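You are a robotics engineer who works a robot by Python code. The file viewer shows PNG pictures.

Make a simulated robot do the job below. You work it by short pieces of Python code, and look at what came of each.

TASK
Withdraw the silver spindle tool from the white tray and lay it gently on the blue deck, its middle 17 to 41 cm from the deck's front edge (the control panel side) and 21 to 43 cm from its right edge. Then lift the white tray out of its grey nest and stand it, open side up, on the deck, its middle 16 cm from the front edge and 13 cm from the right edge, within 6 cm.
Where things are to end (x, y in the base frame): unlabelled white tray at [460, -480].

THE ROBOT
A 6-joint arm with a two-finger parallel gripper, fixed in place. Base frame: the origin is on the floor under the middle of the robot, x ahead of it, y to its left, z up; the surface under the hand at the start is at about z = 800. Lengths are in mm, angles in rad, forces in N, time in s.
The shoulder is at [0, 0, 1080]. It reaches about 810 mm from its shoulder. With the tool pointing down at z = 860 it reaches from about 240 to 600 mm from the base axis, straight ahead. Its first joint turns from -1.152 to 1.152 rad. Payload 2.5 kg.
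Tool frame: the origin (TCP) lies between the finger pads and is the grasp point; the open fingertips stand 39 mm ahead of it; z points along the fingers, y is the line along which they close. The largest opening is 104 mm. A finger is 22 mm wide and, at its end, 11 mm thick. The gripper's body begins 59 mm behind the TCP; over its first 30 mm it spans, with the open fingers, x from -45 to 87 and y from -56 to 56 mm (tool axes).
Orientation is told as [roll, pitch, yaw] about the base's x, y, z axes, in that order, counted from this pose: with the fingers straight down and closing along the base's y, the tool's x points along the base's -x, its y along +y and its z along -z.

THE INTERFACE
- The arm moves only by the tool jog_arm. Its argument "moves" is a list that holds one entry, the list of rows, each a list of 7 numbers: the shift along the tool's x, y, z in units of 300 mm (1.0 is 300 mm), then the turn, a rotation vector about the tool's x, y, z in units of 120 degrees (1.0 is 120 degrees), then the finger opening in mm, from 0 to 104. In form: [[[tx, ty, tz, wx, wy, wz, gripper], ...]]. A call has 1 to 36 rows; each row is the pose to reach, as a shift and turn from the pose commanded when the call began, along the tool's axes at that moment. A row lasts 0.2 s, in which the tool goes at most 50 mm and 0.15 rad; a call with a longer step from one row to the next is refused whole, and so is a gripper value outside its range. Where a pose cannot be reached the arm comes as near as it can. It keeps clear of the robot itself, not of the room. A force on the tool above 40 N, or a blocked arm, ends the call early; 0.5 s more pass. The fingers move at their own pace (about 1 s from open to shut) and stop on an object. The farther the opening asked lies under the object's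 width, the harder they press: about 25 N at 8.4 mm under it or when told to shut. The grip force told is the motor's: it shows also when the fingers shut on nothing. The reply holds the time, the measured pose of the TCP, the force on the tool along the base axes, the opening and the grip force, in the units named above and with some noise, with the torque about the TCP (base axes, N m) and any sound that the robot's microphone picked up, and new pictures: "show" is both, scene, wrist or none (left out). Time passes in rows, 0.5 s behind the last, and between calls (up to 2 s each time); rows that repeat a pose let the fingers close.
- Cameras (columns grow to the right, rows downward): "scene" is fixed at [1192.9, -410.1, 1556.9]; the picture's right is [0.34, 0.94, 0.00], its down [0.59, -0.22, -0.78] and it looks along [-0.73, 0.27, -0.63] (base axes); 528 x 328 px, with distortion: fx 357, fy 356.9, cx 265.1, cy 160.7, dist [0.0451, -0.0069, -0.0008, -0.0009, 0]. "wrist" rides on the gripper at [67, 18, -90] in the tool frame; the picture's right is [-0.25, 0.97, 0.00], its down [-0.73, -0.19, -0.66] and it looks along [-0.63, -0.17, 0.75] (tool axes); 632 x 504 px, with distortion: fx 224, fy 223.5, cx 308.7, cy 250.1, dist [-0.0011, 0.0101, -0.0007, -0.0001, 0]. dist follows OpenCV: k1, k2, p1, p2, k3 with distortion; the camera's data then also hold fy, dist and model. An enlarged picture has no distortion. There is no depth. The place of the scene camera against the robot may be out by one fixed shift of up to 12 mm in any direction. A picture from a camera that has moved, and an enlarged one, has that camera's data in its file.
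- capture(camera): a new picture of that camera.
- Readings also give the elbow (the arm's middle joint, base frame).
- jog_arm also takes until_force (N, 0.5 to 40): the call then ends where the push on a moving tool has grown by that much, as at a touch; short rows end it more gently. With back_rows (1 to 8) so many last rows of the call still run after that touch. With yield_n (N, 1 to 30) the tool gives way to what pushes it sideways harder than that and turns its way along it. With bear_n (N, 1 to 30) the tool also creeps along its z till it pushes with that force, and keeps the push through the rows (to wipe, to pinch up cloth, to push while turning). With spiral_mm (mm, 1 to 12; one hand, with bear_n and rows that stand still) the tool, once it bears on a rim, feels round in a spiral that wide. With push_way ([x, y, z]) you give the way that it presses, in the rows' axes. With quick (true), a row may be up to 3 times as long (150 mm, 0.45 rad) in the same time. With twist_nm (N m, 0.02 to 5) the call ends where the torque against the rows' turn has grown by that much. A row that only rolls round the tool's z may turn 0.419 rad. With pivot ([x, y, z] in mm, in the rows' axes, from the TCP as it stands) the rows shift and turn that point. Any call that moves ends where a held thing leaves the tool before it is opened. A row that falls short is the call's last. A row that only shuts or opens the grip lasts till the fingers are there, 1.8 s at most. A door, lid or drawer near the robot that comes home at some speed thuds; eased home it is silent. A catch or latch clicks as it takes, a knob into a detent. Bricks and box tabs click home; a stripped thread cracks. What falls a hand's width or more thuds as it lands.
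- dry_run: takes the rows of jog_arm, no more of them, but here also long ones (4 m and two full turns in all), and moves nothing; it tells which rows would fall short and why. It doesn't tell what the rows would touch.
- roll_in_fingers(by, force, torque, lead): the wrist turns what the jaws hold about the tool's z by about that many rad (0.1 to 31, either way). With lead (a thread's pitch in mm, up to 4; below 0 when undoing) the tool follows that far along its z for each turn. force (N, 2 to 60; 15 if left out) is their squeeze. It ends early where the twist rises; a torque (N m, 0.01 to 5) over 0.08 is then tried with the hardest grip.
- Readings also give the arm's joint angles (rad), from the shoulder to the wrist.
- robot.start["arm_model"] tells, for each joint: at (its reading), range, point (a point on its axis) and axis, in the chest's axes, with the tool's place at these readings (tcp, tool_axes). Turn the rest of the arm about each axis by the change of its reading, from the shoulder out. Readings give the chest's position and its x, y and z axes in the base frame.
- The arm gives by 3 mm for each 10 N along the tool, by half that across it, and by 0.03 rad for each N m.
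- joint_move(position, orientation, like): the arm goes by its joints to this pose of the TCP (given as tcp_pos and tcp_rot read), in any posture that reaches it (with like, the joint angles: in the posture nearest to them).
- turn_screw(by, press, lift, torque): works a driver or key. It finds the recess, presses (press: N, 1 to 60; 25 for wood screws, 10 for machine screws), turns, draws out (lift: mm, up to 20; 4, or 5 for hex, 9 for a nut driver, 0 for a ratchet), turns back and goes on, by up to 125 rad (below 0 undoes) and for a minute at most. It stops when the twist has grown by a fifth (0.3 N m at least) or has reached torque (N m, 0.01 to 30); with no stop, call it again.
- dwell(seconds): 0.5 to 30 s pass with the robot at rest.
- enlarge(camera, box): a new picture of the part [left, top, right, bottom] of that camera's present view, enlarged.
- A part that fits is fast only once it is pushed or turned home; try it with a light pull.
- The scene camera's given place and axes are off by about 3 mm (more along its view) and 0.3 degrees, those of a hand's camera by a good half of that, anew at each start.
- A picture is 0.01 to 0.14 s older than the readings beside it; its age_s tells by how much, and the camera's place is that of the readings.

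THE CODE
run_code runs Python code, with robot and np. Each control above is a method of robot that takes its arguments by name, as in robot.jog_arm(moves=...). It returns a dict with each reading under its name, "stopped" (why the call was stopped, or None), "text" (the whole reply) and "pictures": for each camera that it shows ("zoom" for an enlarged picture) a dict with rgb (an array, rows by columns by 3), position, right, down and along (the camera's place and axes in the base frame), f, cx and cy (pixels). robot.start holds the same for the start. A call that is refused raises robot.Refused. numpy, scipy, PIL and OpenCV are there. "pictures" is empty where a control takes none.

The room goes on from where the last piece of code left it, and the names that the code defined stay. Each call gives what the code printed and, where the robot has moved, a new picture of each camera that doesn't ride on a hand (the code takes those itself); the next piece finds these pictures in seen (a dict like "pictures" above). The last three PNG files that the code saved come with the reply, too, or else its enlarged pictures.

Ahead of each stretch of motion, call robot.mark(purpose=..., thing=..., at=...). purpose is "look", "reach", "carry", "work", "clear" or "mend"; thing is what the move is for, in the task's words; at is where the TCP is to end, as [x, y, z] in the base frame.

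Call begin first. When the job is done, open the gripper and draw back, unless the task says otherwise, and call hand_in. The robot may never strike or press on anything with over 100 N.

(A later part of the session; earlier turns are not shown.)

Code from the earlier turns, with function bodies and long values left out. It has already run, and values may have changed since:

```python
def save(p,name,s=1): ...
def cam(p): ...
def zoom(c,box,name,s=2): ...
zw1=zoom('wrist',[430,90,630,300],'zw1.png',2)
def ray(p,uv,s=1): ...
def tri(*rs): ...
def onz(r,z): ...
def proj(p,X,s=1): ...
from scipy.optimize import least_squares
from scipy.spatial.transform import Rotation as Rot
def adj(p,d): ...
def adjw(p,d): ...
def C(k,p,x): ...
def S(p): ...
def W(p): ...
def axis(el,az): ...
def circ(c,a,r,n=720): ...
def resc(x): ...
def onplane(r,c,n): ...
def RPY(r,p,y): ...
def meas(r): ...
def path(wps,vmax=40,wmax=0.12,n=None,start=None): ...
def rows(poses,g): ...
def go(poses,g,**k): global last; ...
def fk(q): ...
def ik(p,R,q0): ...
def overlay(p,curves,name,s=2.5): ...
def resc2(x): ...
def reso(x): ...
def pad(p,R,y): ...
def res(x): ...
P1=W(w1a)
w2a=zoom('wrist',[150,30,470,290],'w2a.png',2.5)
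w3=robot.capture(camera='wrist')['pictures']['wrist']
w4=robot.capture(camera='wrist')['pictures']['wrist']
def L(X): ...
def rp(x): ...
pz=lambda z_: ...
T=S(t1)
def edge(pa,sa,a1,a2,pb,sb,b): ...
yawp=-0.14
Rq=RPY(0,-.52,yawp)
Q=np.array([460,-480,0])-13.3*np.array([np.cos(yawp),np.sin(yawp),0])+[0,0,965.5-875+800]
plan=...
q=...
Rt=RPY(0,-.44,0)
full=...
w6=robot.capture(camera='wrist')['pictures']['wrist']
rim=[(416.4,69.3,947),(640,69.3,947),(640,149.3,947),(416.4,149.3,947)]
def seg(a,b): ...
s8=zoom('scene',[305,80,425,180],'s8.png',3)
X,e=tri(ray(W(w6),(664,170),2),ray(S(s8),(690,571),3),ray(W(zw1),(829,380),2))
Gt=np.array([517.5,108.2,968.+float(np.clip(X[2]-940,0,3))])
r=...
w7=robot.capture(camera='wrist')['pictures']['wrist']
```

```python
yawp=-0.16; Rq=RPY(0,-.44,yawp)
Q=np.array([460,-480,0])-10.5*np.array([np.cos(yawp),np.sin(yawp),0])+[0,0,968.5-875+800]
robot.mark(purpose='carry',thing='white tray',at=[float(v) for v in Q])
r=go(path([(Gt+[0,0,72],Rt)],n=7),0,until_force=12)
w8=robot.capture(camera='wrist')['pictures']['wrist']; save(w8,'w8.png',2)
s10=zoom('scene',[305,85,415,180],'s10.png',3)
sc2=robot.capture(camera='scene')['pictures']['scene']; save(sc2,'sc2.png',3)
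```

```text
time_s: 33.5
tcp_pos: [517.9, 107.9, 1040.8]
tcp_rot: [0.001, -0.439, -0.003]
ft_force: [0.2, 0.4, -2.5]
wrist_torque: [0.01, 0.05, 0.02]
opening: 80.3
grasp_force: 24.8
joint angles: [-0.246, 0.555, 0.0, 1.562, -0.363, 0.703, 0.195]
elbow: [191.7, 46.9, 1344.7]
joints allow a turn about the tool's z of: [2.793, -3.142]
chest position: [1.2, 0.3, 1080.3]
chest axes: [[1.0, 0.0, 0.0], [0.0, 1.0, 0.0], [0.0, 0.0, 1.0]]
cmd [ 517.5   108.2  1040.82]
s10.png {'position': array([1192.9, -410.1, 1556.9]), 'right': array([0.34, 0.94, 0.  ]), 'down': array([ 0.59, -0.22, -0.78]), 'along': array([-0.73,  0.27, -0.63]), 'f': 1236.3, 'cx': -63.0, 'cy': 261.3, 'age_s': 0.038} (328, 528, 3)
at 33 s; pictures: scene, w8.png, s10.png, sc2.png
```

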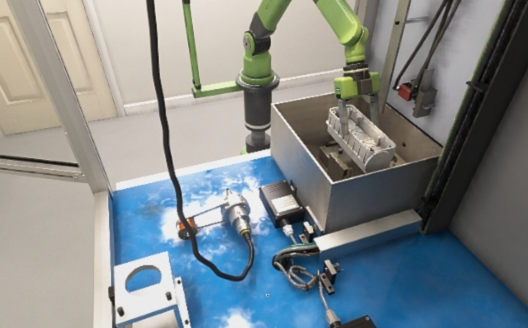

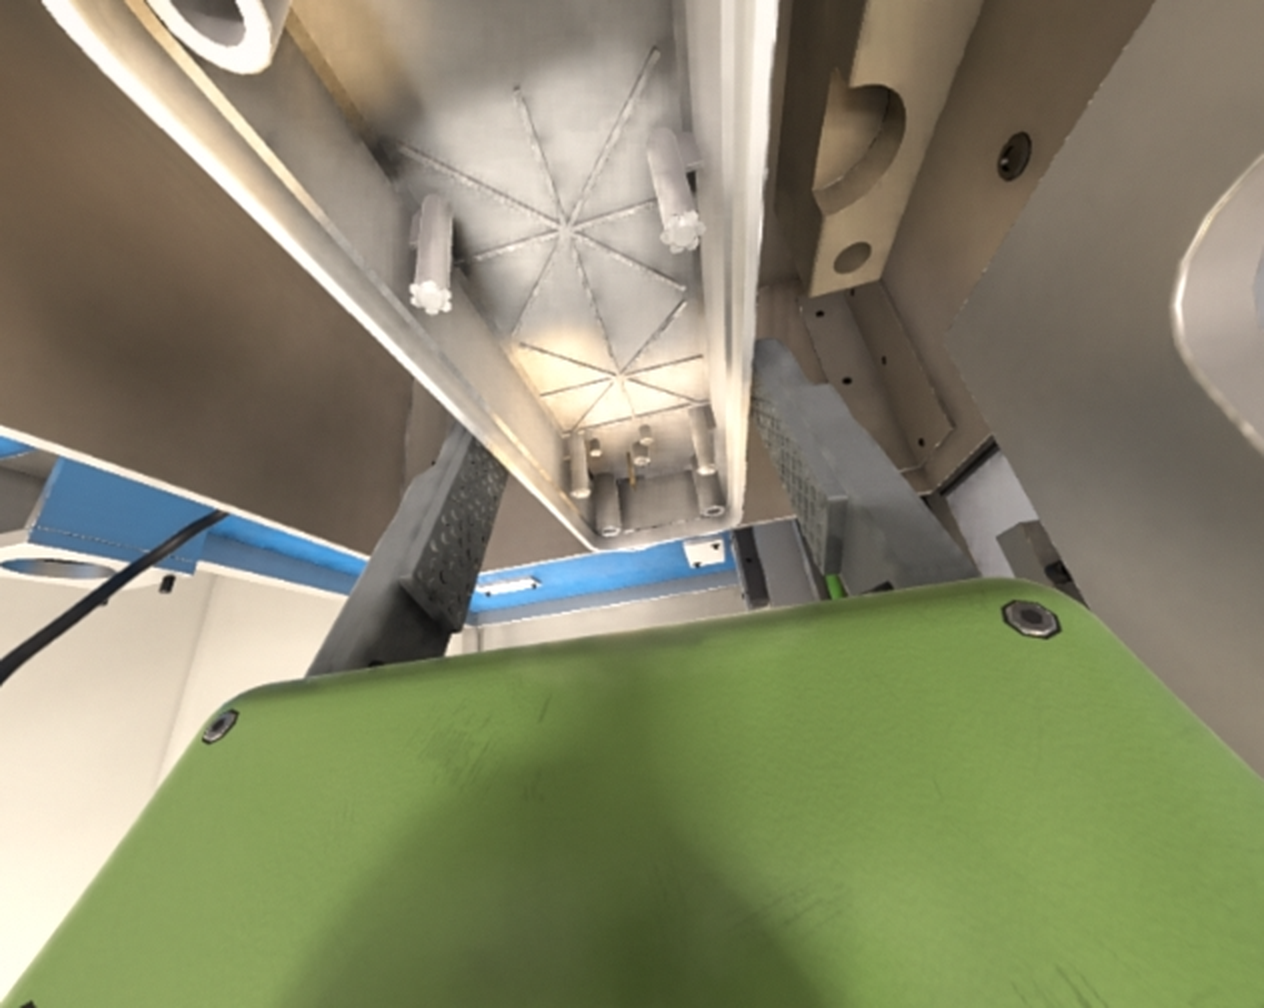

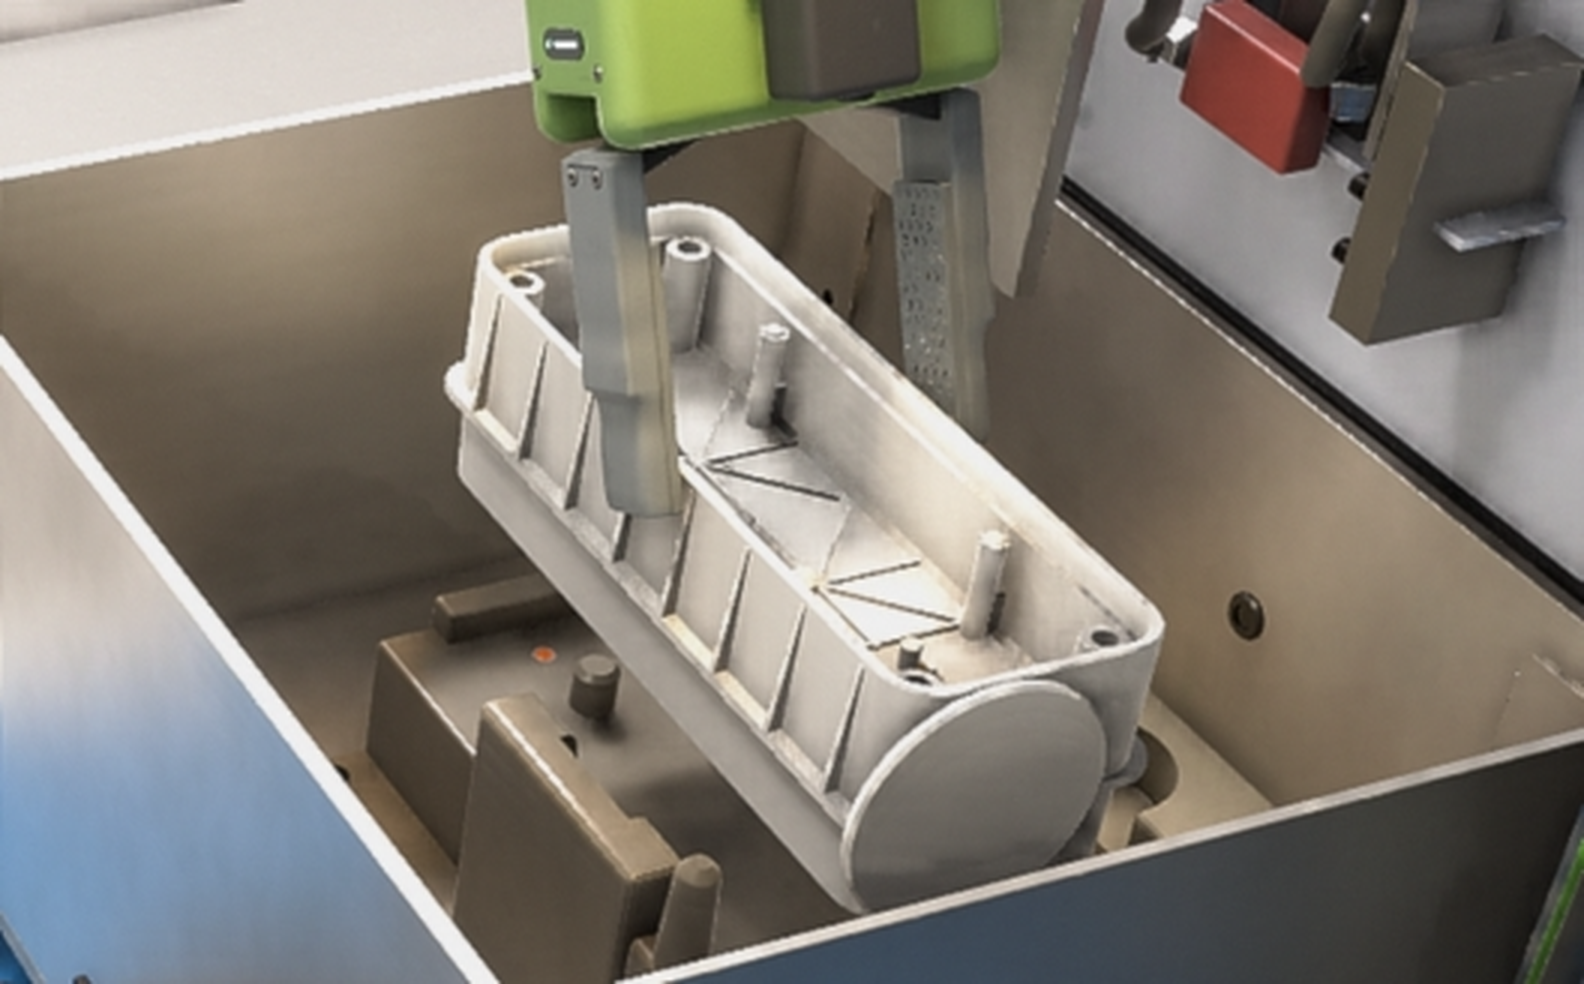

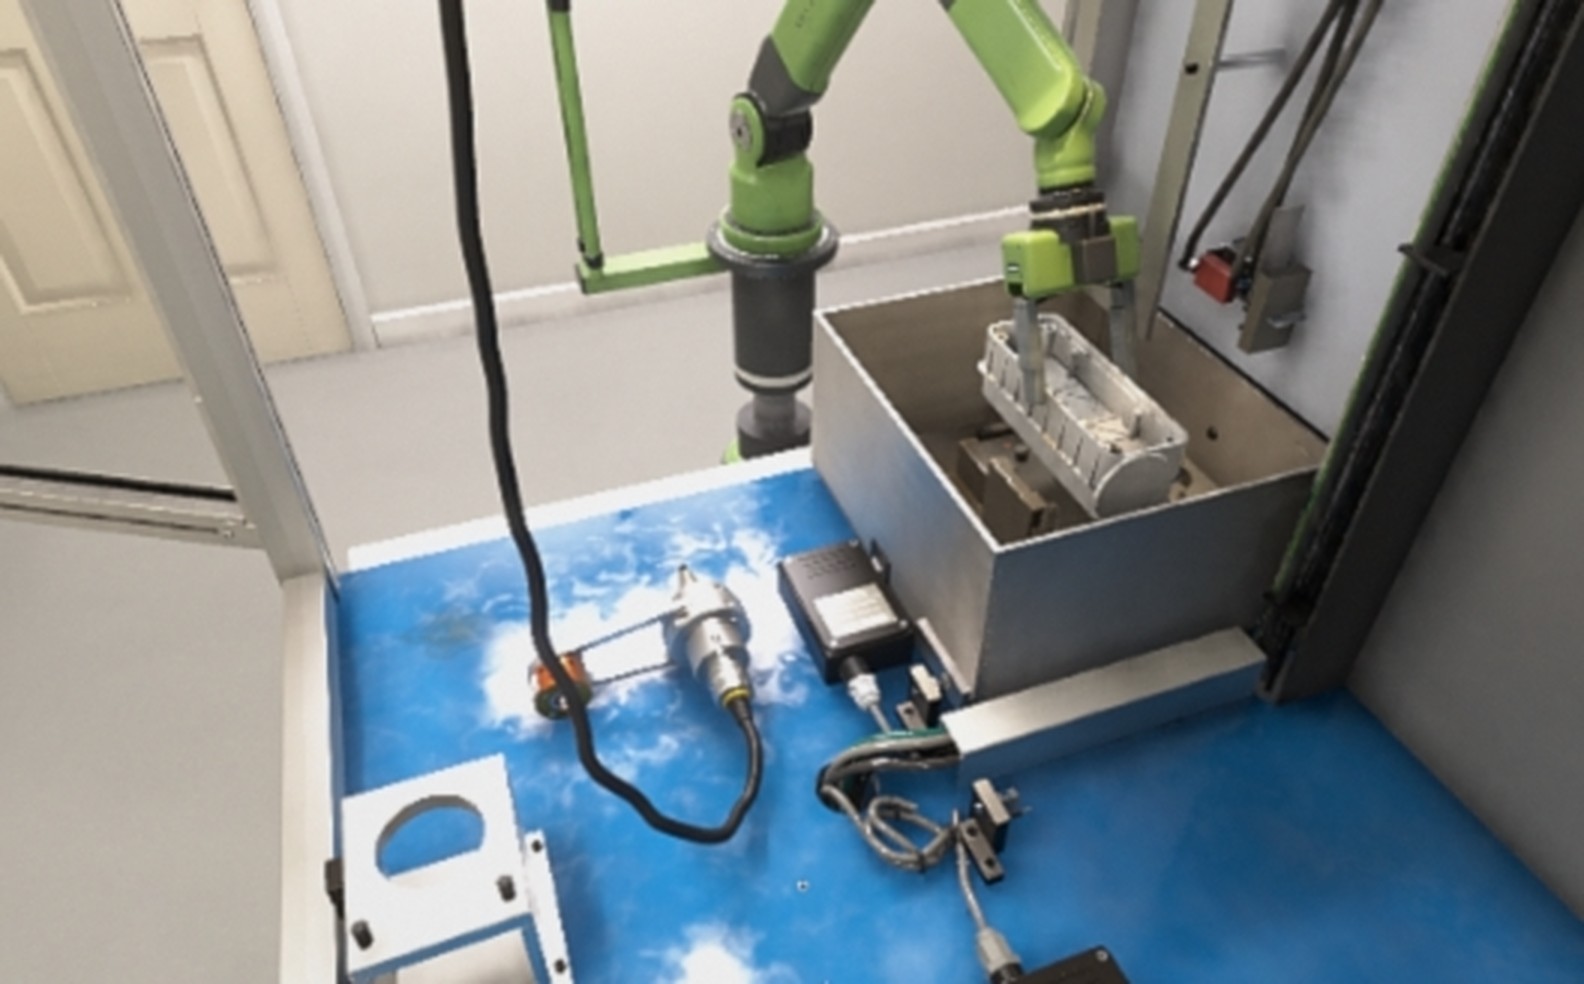

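```python
for uv in [(848,860),(862,908),(900,760),(1040,683),(1107,750),(1060,855)]: print('disc',onplane(ray(S(s10),uv,3),np.array([645.,0,0]),np.array([1.,0,0])))
for uv in [(459,472),(650,690),(835,900)]: print('bottom edge',onplane(ray(S(s10),uv,3),np.array([0,72.,0]),np.array([0,1.,0])))
cs=np.array([(452,0),(462,170),(480,300),(505,470),(535,580),(545,655),(575,705),(592,765),(665,825),(725,833)],float)
t=np.linspace(0,len(cs)-1,400); cc=np.c_[np.interp(t,range(len(cs)),cs[:,0]),np.interp(t,range(len(cs)),cs[:,1])]
for p,uv in [(w8,(3,670)),(w8,(100,595)),(w8,(215,517)),(w6,(3,715)),(w7,(3,738))]:
    rw=ray(W(p),uv,2); print(uv,min((tri(rw,ray(S(sc2),q,3)) for q in cc),key=lambda x:x[1][0]))
wp=[(np.array([505,80,1112.]),Rt),(np.array([488,-20,1135.]),RPY(0,-.44,-.02)),(np.array([462,-150,1130.]),RPY(0,-.44,-.06)),(np.array([445,-380,1060.]),RPY(0,-.44,-.13)),(Q+[0,5,80],Rq),(Q+[0,0,22],Rq)]
ps=path(wp,vmax=32); print(len(ps)); print(np.array([p for p,_ in ps]))
print(robot.dry_run(moves=[rows(ps+[(Q-[0,0,10],Rq)],0)])['text'])
```

```text
disc [645.    56.78 980.45]
disc [645.    64.2  963.12]
disc [ 645.     65.23 1008.6 ]
disc [ 645.    100.66 1021.91]
disc [645.   126.29 994.83]
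disc [645.   120.69 963.43]
bottom edge [427.27  72.   950.44]
bottom edge [535.19  72.   948.81]
bottom edge [625.6   72.   947.75]
(3, 670) (array([ 667.68, -397.3 , 1017.44]), [0.1, 0.1])
(100, 595) (array([ 696.25, -386.02,  958.46]), [0.0, 0.0])
(215, 517) (array([ 738.13, -347.74,  877.48]), [0.2, 0.2])
(3, 715) (array([ 673.22, -398.58, 1003.9 ]), [0.2, 0.2])
(3, 738) (array([ 681.96, -394.29,  991.75]), [0.2, 0.2])
26
[[ 516.14  106.96 1051.06]
 [ 513.34  102.59 1071.2 ]
 [ 508.52   90.74 1099.57]
 [ 502.01   67.68 1118.57]
 [ 497.06   38.29 1127.73]
 [ 492.55    7.9  1133.12]
 [ 487.48  -22.82 1135.  ]
 [ 481.08  -53.37 1134.58]
 [ 474.14  -83.78 1133.58]
 [ 467.64 -114.27 1132.12]
 [ 462.6  -145.02 1130.32]
 [ 459.15 -175.9  1127.45]
 [ 455.96 -206.52 1122.36]
 [ 453.04 -236.8  1115.39]
 [ 450.45 -266.7  1106.81]
 [ 448.26 -296.18 1096.8 ]
 [ 446.53 -325.21 1085.48]
 [ 445.39 -353.76 1072.91]
 [ 445.   -381.74 1059.09]
 [ 445.74 -408.8  1043.57]
 [ 447.12 -434.32 1025.69]
 [ 448.63 -457.02 1004.37]
 [ 449.61 -472.44  977.55]
 [ 449.63 -476.83  946.67]
 [ 449.63 -478.15  925.9 ]
 [ 449.63 -478.33  915.5 ]]
every row is in reach
at 33 s; pictures: scene
```

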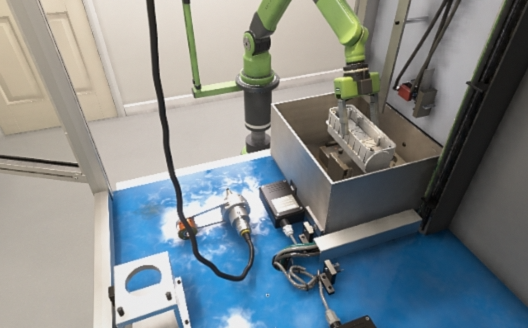

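```python
robot.mark(purpose='carry',thing='white tray',at=[float(v) for v in Q])
wp[-1]=(Q+[0,0,14],Rq)
r=go(path(wp,vmax=32),0)
w9=robot.capture(camera='wrist')['pictures']['wrist']; save(w9,'w9.png',2)
s11=zoom('scene',[90,160,230,260],'s11.png',3)
```

```text
time_s: 35.6
tcp_pos: [478.1, -64.9, 1135.7]
tcp_rot: [0.006, -0.44, -0.033]
ft_force: [-0.9, 0.1, -0.1]
wrist_torque: [-0.02, 0.02, 0.04]
opening: 23.3
grasp_force: 0.0
joint angles: [0.162, 0.319, 0.0, 1.578, -0.168, 0.944, -0.424]
elbow: [129.9, -20.3, 1385.7]
joints allow a turn about the tool's z of: [3.316, -2.443]
chest position: [1.2, 0.3, 1080.3]
chest axes: [[1.0, 0.0, 0.0], [0.0, 1.0, 0.0], [0.0, 0.0, 1.0]]
stopped in row 9: the held thing left the tool; the commanded pose is now the measured one
cmd [ 478.1  -64.9 1135.7]
s11.png {'position': array([1192.9, -410.1, 1556.9]), 'right': array([0.34, 0.94, 0.  ]), 'down': array([ 0.59, -0.22, -0.78]), 'along': array([-0.73,  0.27, -0.63]), 'f': 1176.1, 'cx': 606.6, 'cy': 2.1, 'age_s': 0.016} (328, 528, 3)
at 36 s; pictures: scene, w9.png, s11.png
```

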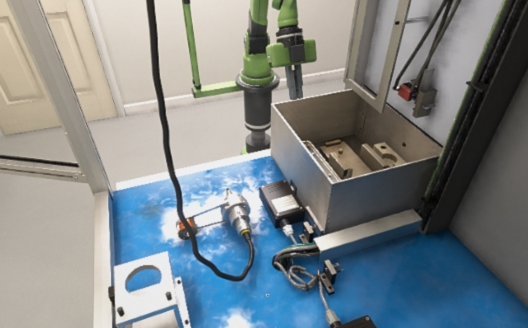

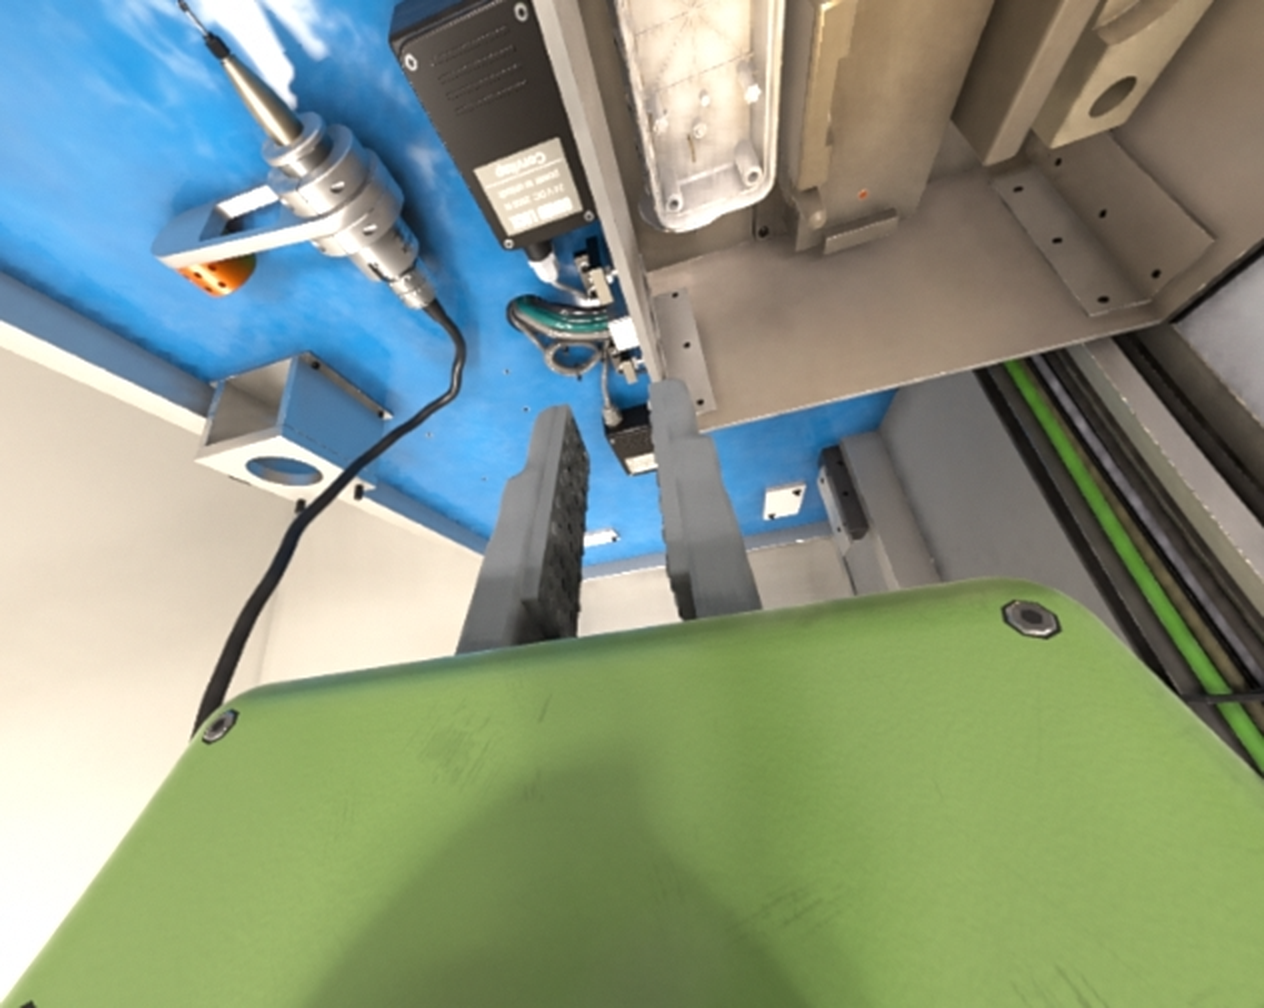

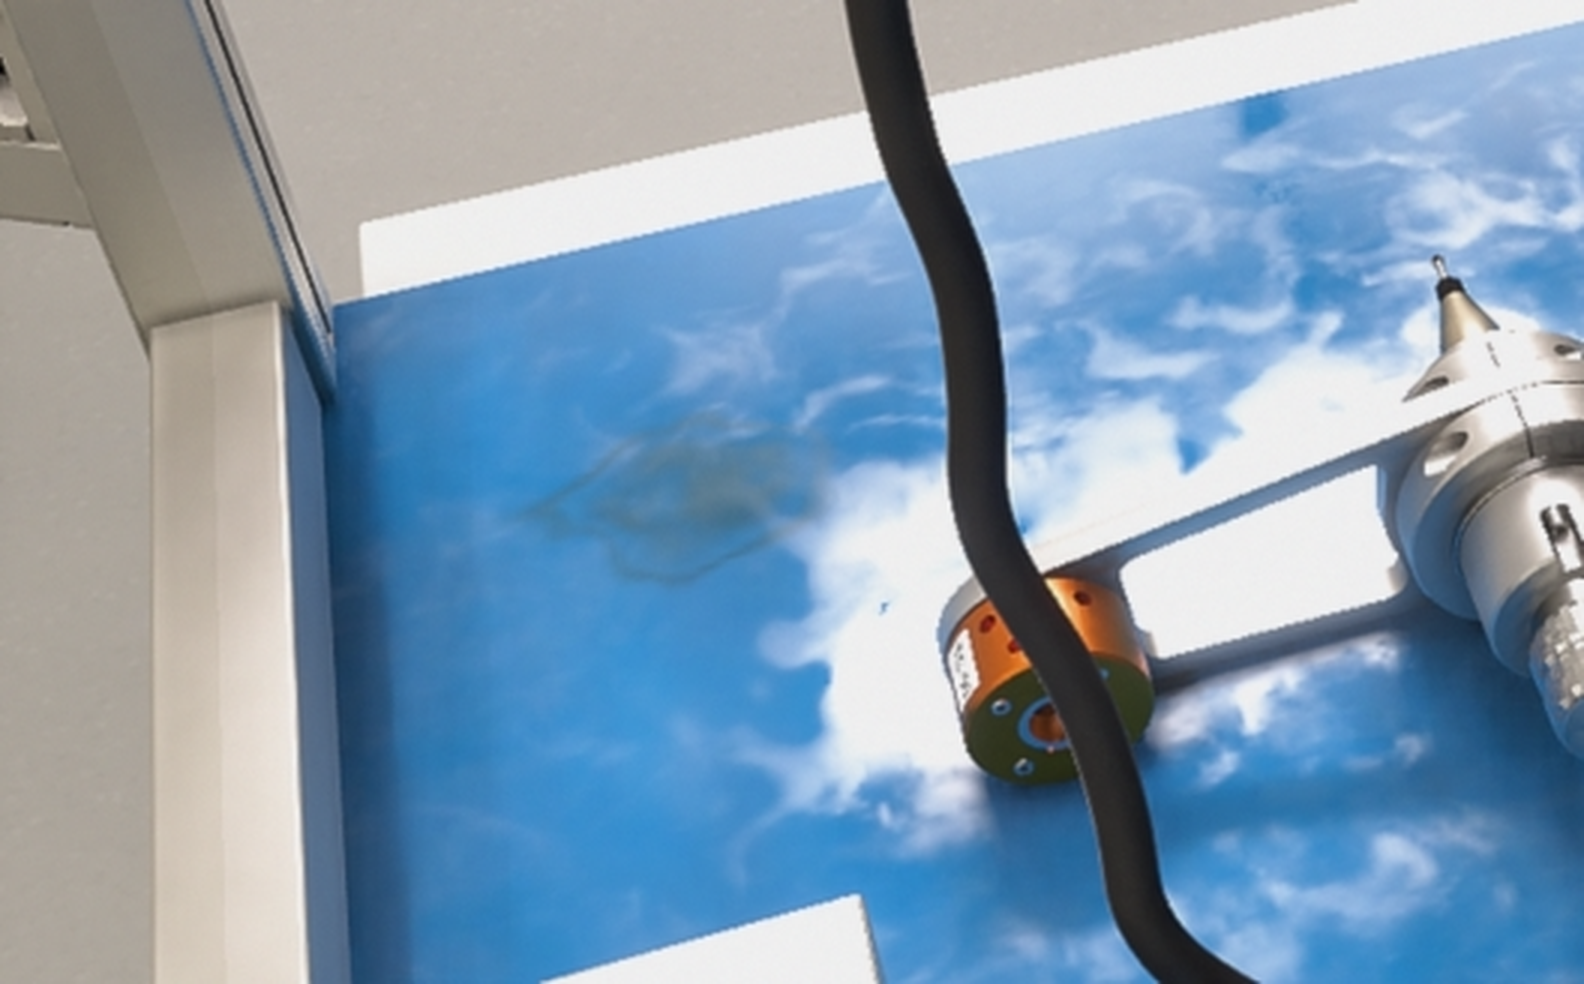

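```python
r=robot.capture(camera='wrist'); print(r['text']); w10=r['pictures']['wrist']; save(w10,'w10.png',2)
w10a=zoom('wrist',[260,0,470,167],'w10a.png',2.5)
s12=zoom('scene',[280,115,400,190],'s12.png',3)
```

```text
taken
w10a.png {'position': array([ 378.8,  -45.7, 1188.2]), 'right': array([0.26, 0.96, 0.11]), 'down': array([ 0.37, -0.21,  0.9 ]), 'along': array([ 0.89, -0.19, -0.41]), 'f': 676.1, 'cx': 146.8, 'cy': 749.1, 'age_s': 0.026} (504, 632, 3)
s12.png {'position': array([1192.9, -410.1, 1556.9]), 'right': array([0.34, 0.94, 0.  ]), 'down': array([ 0.59, -0.22, -0.78]), 'along': array([-0.73,  0.27, -0.63]), 'f': 1564.7, 'cx': -62.9, 'cy': 200.0, 'age_s': 0.016} (328, 528, 3)
at 36 s; pictures: w10.png, w10a.png, s12.png
```

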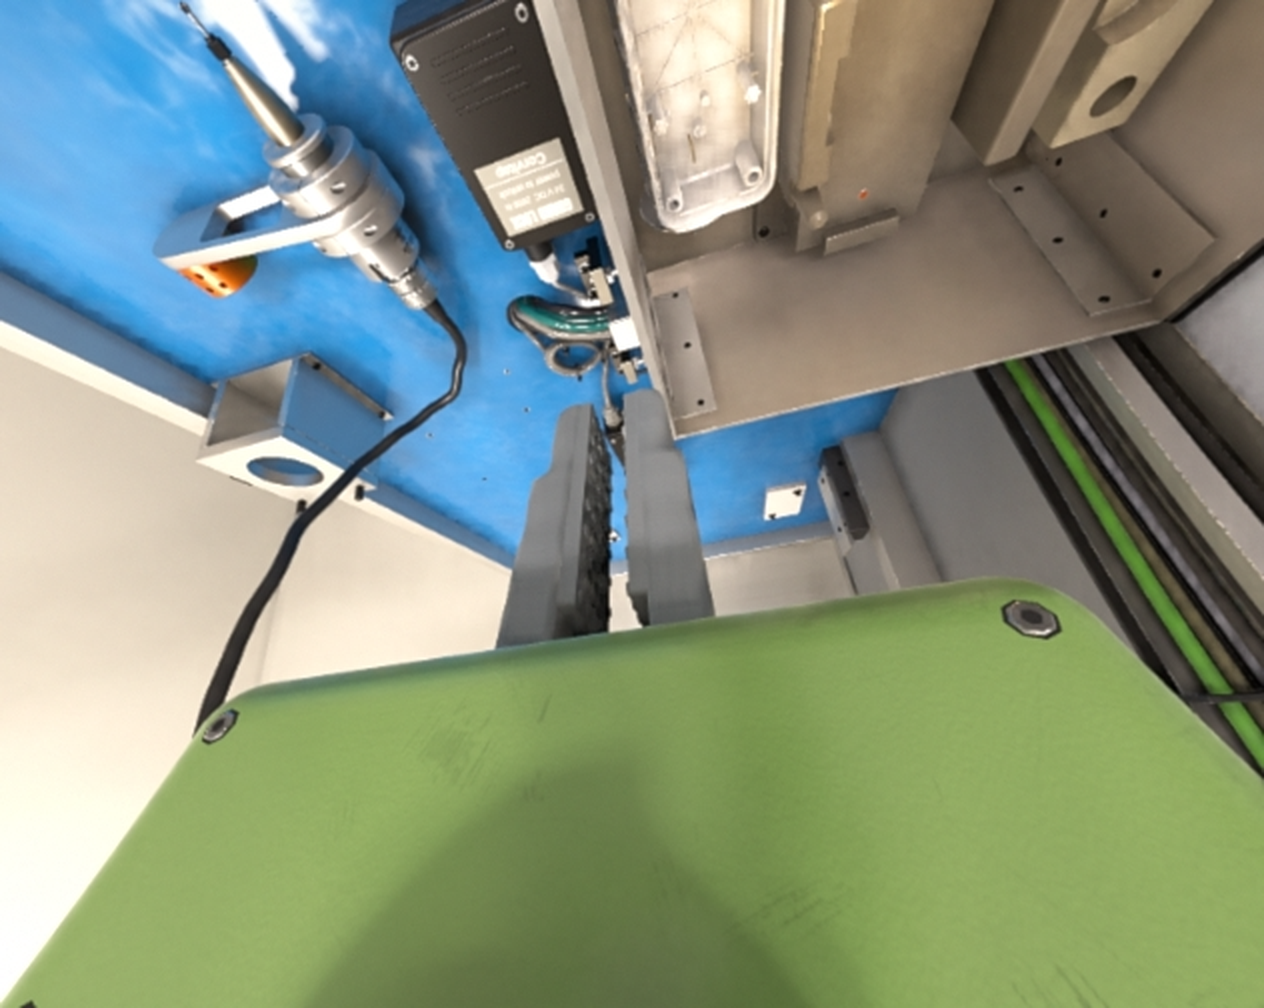

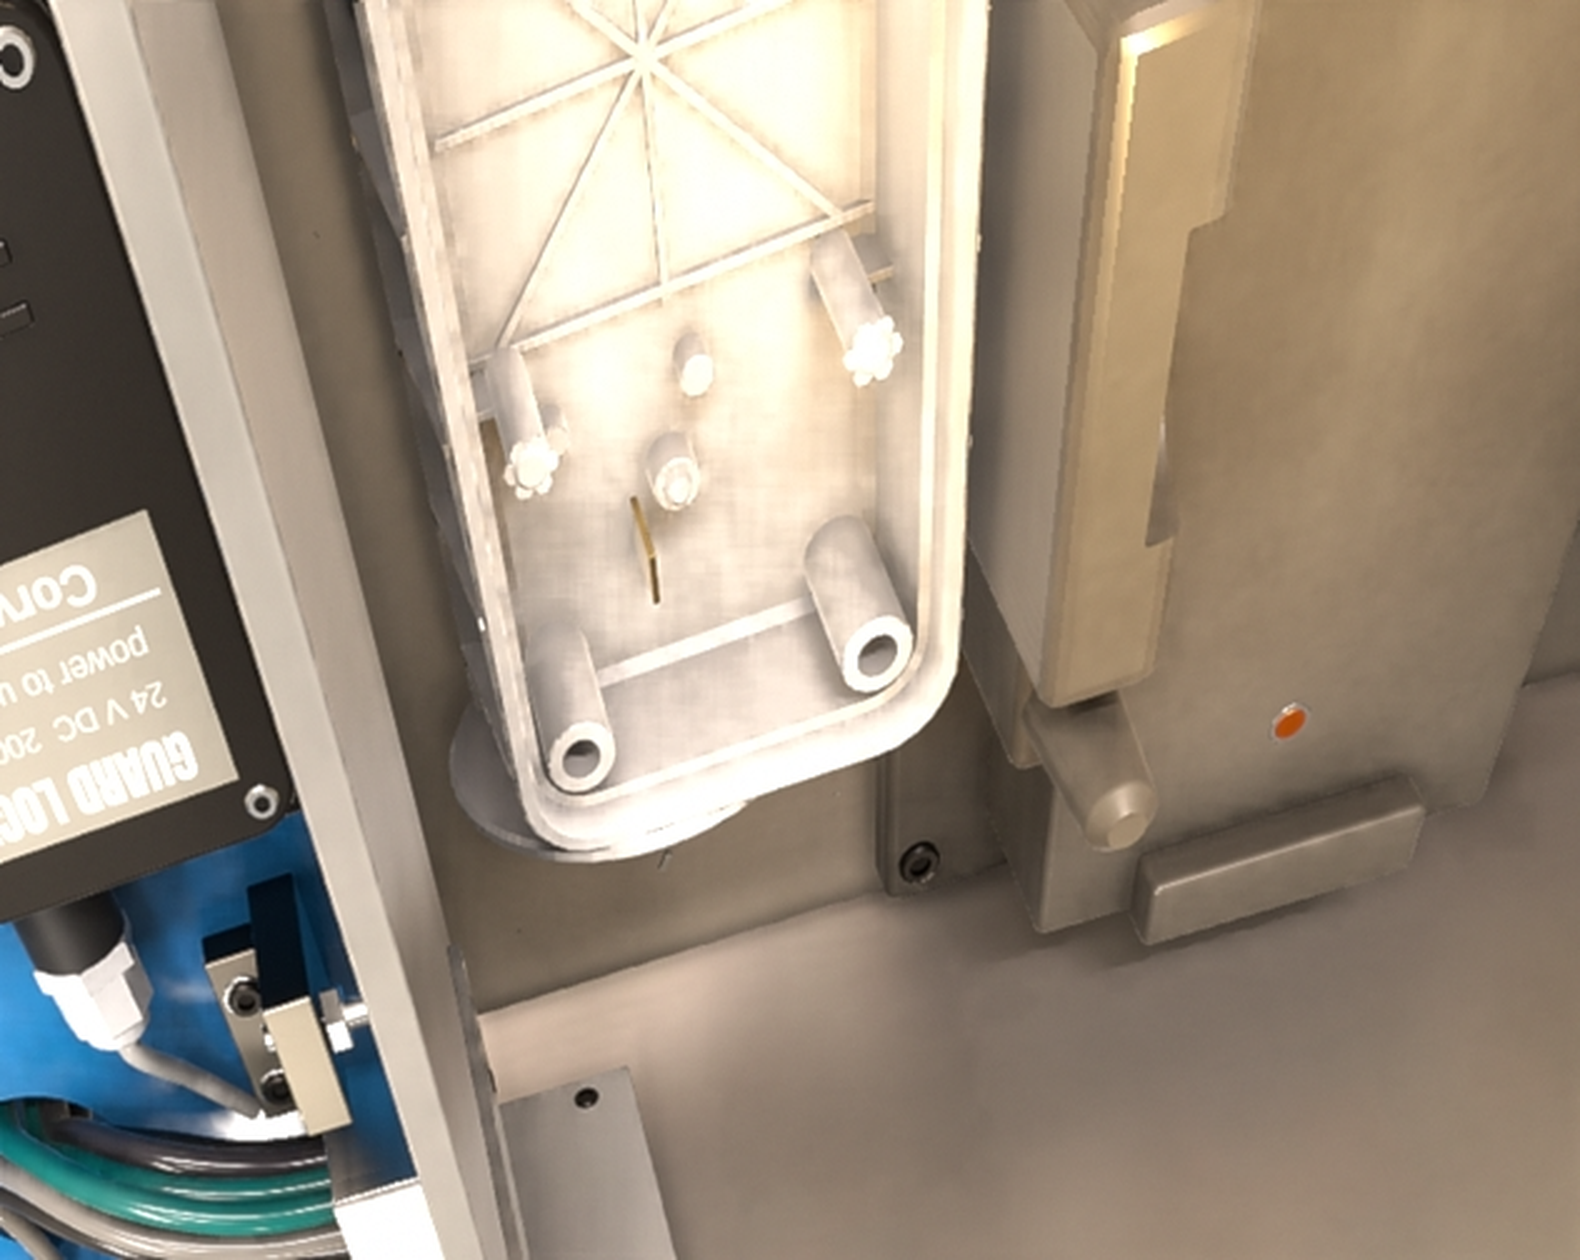

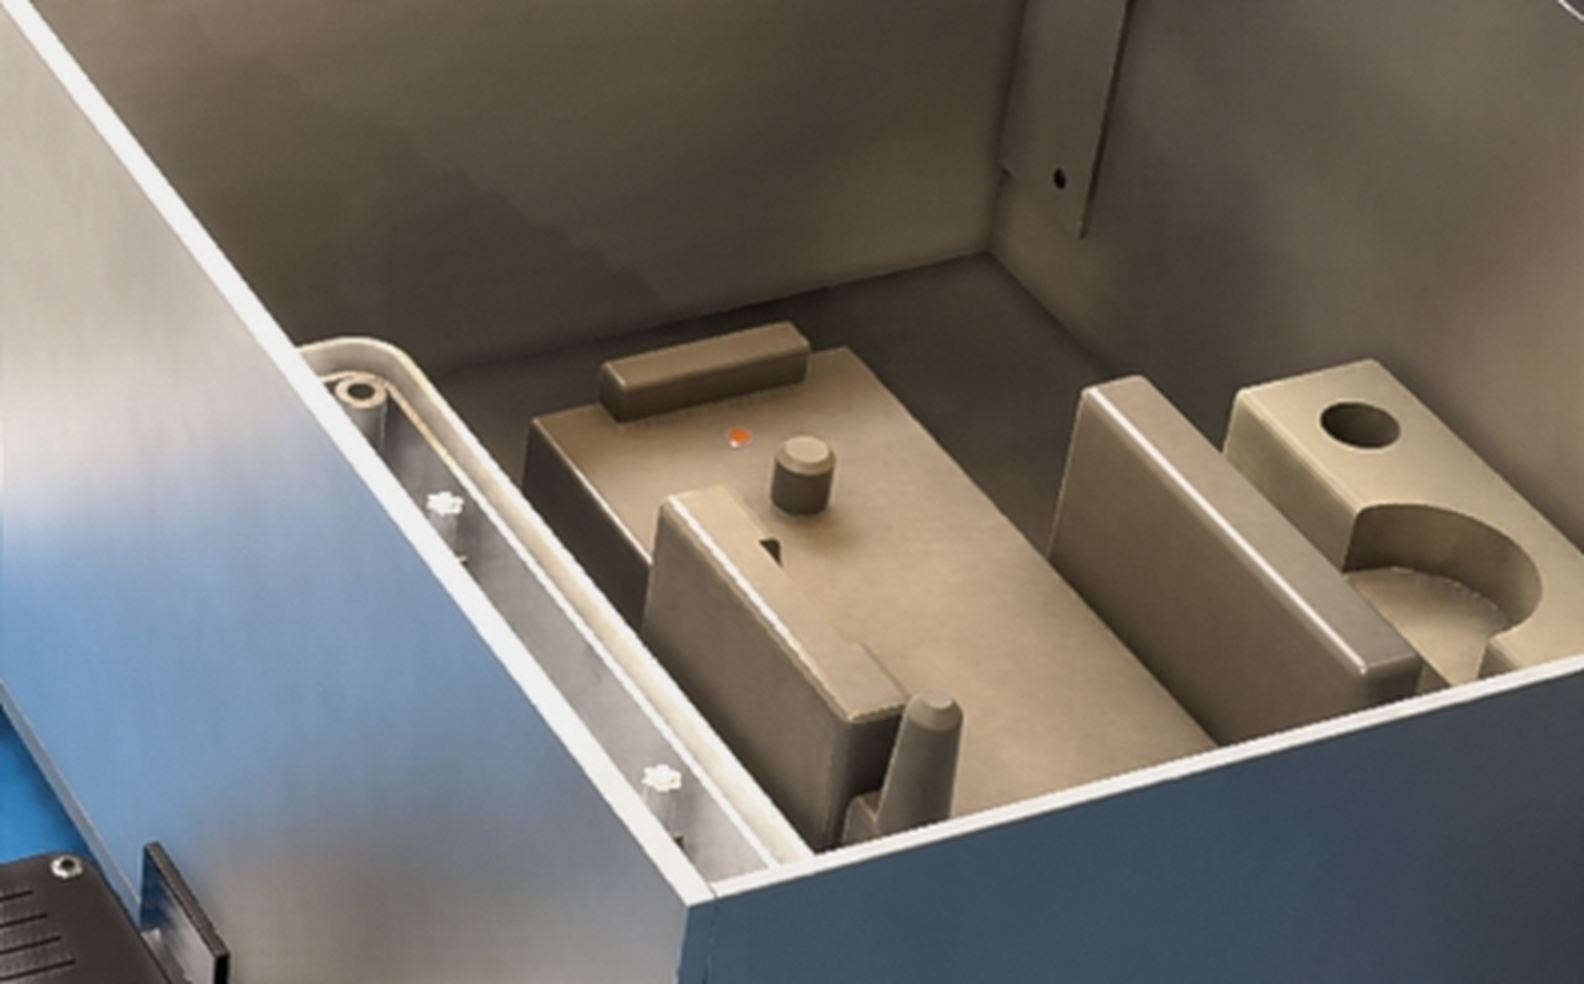

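```python
TC=np.array([528.3,109.5,875.])
TM={'bossA':(431,83.3,941),'bossB':(431,135.7,941),'bossC':(625.8,83.3,941),'bossD':(625.8,135.7,941),'pFL':(476.4,135.8,940),'pFR':(476.4,83.2,940),'pBL':(580.2,135.8,940),'pBR':(580.2,83.2,940),'star2':(550.4,109.5,910.4),'star1':(489,109.5,910.4)}
TM['star1']=tuple(onz(ray(T,(588,530),3),910.4)); print(TM['star1'])
TM={k:np.array(v)-TC for k,v in TM.items()}
def fit_tray(fe,x0):
    def f(x):
        R=Rot.from_euler('xyz',x[3:]).as_matrix();out=[]
        for p,s,uv,k in fe:
            o,d=ray(p,uv,s); out+=list(np.cross(x[:3]+R@TM[k]-o,d))
        return np.array(out)
    s=least_squares(f,x0,x_scale=[1,1,1,.01,.01,.01]); print('tray',np.round(s.x,3).tolist(),round(s.cost,2)); return s.x
A=W(w10a);B=S(s12)
xt=fit_tray([(A,2.5,(580,756),'bossC'),(A,2.5,(877,653),'bossD'),(A,2.5,(872,350),'pBL'),(A,2.5,(531,467),'pBR'),(A,2.5,(642,60),'star2'),(B,3,(358,390),'bossB'),(B,3,(444,503),'pFL'),(B,3,(661,777),'pBL')],[500,0,825,0,0,0])
print('floor',onplane(ray(A,(700,950),2.5),np.array([684.,0,0]),np.array([1.,0,0])),onplane(ray(A,(480,1014),2.5),np.array([684.,0,0]),np.array([1.,0,0])))
for uv in [(0,10),(292,395),(688,905),(30,0),(320,372),(712,882)]: print('wall top',onz(ray(B,uv,3),1003))
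print('corner',tri(ray(W(w10),(672,440),2),ray(B,(688,905),3)))
print('baseplate corner',onz(ray(A,(890,893),2.5),833))
```

```text
(np.float64(488.60476954701096), np.float64(109.86251742570465), np.float64(910.4))
tray [486.956, 1.732, 817.398, 0.009, 0.0, 0.005] 1.32
floor [684.     1.01 822.03] [684.  -54.5 820.4]
wall top [ 378.24  -64.25 1003.  ]
wall top [ 530.75  -64.16 1003.  ]
wall top [ 689.01  -62.58 1003.  ]
wall top [ 376.67  -56.47 1003.  ]
wall top [ 525.69  -55.74 1003.  ]
wall top [ 685.24  -55.86 1003.  ]
corner (array([ 689.04,  -62.27, 1003.05]), [0.3, 0.3])
baseplate corner [675.46  44.23 833.  ]
at 36 s; pictures: none, as the robot has not moved
```

```python
print([k for k in last.keys()])
Rt2=RPY(0,-.24,0.003); G2=np.array([469.5,39.3,902.])
yawp=-0.16; Rq2=RPY(0,-.24,yawp)
def Rz(a): return Rot.from_euler('z',a).as_matrix()
Q2=np.array([458,-478,800.])+Rz(yawp)@(G2-[487,1.7,819])
ps=path([(np.array([470,15,1055.]),RPY(0,-.31,-.01)),(G2+[-5,0,46],Rt2)],vmax=34)
chk=[(G2,Rt2),(G2+[0,0,260],Rt2),(np.array([450,-200,1165.]),RPY(0,-.24,-.06)),(Q2+[-5,10,110],Rq2),(Q2,Rq2),(Q2-[0,0,10],Rq2)]
d=robot.dry_run(moves=[rows(ps+chk,21)])['text']; print(d)
q=np.array(last['joint angles'])
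for p,R in ps+chk:
    q,e=ik(p,R,q); print(p,q,round(e,1),fk(q)[2][5])
if 'every row' in d:
    robot.mark(purpose='mend',thing='white tray',at=[float(v) for v in G2])
    r=go(ps,21)
    w11=robot.capture(camera='wrist')['pictures']['wrist']; save(w11,'w11.png',2)
    w11a=zoom('wrist',[130,50,430,290],'w11a.png',2.5)
    s13=zoom('scene',[280,105,400,180],'s13.png',3)
```

```text
['stopped', 'text', 'time_s', 'tcp_pos', 'tcp_rot', 'ft_force', 'wrist_torque', 'opening', 'grasp_force', 'joint angles', 'elbow', "joints allow a turn about the tool's z of", 'chest position', 'chest axes', 'stopped in row 9', 'pictures']
every row is in reach
[ 477.31  -55.8  1129.99] [ 0.14  0.32 -0.    1.59 -0.18  0.94 -0.39] 0.0 [ 391.09  -54.3  1319.82]
[ 475.76  -38.21 1117.65] [ 0.09  0.34 -0.    1.61 -0.2   0.93 -0.34] 0.0 [ 394.54  -36.92 1309.67]
[ 473.49  -13.89 1096.52] [ 0.03  0.36 -0.    1.64 -0.23  0.91 -0.26] 0.0 [ 399.51  -12.87 1291.46]
[ 471.26    6.38 1071.53] [-0.02  0.4  -0.    1.67 -0.24  0.87 -0.19] 0.0 [ 404.11    7.13 1268.91]
[ 469.14   19.98 1042.36] [-0.05  0.45 -0.    1.7  -0.24  0.81 -0.14] 0.0 [ 407.97   20.41 1241.68]
[ 467.32   30.08 1011.72] [-0.07  0.5  -0.    1.73 -0.23  0.74 -0.09] 0.0 [ 411.07   30.25 1212.49]
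[465.79  36.85 980.17] [-0.09  0.56 -0.    1.76 -0.21  0.66 -0.05] 0.0 [ 413.43   36.81 1181.99]
[464.9   39.02 958.76] [-0.09  0.6  -0.    1.77 -0.2   0.61 -0.03] 0.0 [ 414.57   38.86 1161.1 ]
[464.5  39.3 948. ] [-0.09  0.62  0.    1.78 -0.19  0.58 -0.02] 0.0 [ 415.     39.09 1150.54]
[469.5  39.3 902. ] [-0.09  0.73  0.    1.78 -0.17  0.45  0.02] 0.0 [ 420.     39.09 1104.54]
[ 469.5   39.3 1162. ] [-0.09  0.39 -0.    1.32 -0.43  1.41 -0.31] 0.0 [ 419.99   39.08 1364.54]
[ 450. -200. 1165.] [ 0.46  0.47  0.    1.17 -0.34  1.51 -0.86] 0.0 [ 400.55 -197.09 1367.53]
[ 441.71 -428.09  993.  ] [ 0.82  1.08  0.    0.65 -0.26  1.45 -1.12] 0.0 [ 392.79 -420.26 1195.53]
[ 446.71 -438.09  883.  ] [ 0.82  1.27  0.    0.66 -0.16  1.22 -1.07] 0.0 [ 397.79 -430.26 1085.53]
[ 446.71 -438.09  873.  ] [ 0.82  1.28  0.    0.66 -0.16  1.2  -1.07] 0.0 [ 397.79 -430.26 1075.53]
time_s: 38.0
tcp_pos: [464.5, 38.8, 946.6]
tcp_rot: [-0.004, -0.243, 0.004]
ft_force: [-0.4, -0.2, -0.3]
wrist_torque: [-0.01, -0.02, 0.02]
opening: 20.9
grasp_force: 0.0
joint angles: [-0.093, 0.627, 0.0, 1.784, -0.197, 0.569, -0.012]
elbow: [215.1, 19.5, 1329.7]
joints allow a turn about the tool's z of: [2.967, -2.967]
chest position: [1.2, 0.3, 1080.3]
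chest axes: [[1.0, 0.0, 0.0], [0.0, 1.0, 0.0], [0.0, 0.0, 1.0]]
cmd [464.5  39.3 948. ]
w11a.png {'position': array([ 377.9,   55.2, 1016.5]), 'right': array([0.24, 0.97, 0.06]), 'down': array([ 0.55, -0.19,  0.81]), 'along': array([ 0.8 , -0.16, -0.58]), 'f': 472.4, 'cx': 375.8, 'cy': 419.8, 'age_s': 0.019} (504, 632, 3)
s13.png {'position': array([1192.9, -410.1, 1556.9]), 'right': array([0.34, 0.94, 0.  ]), 'down': array([ 0.59, -0.22, -0.78]), 'along': array([-0.73,  0.27, -0.63]), 'f': 1564.7, 'cx': -62.9, 'cy': 243.6, 'age_s': 0.043} (328, 528, 3)
at 38 s; pictures: scene, w11.png, w11a.png, s13.png
```

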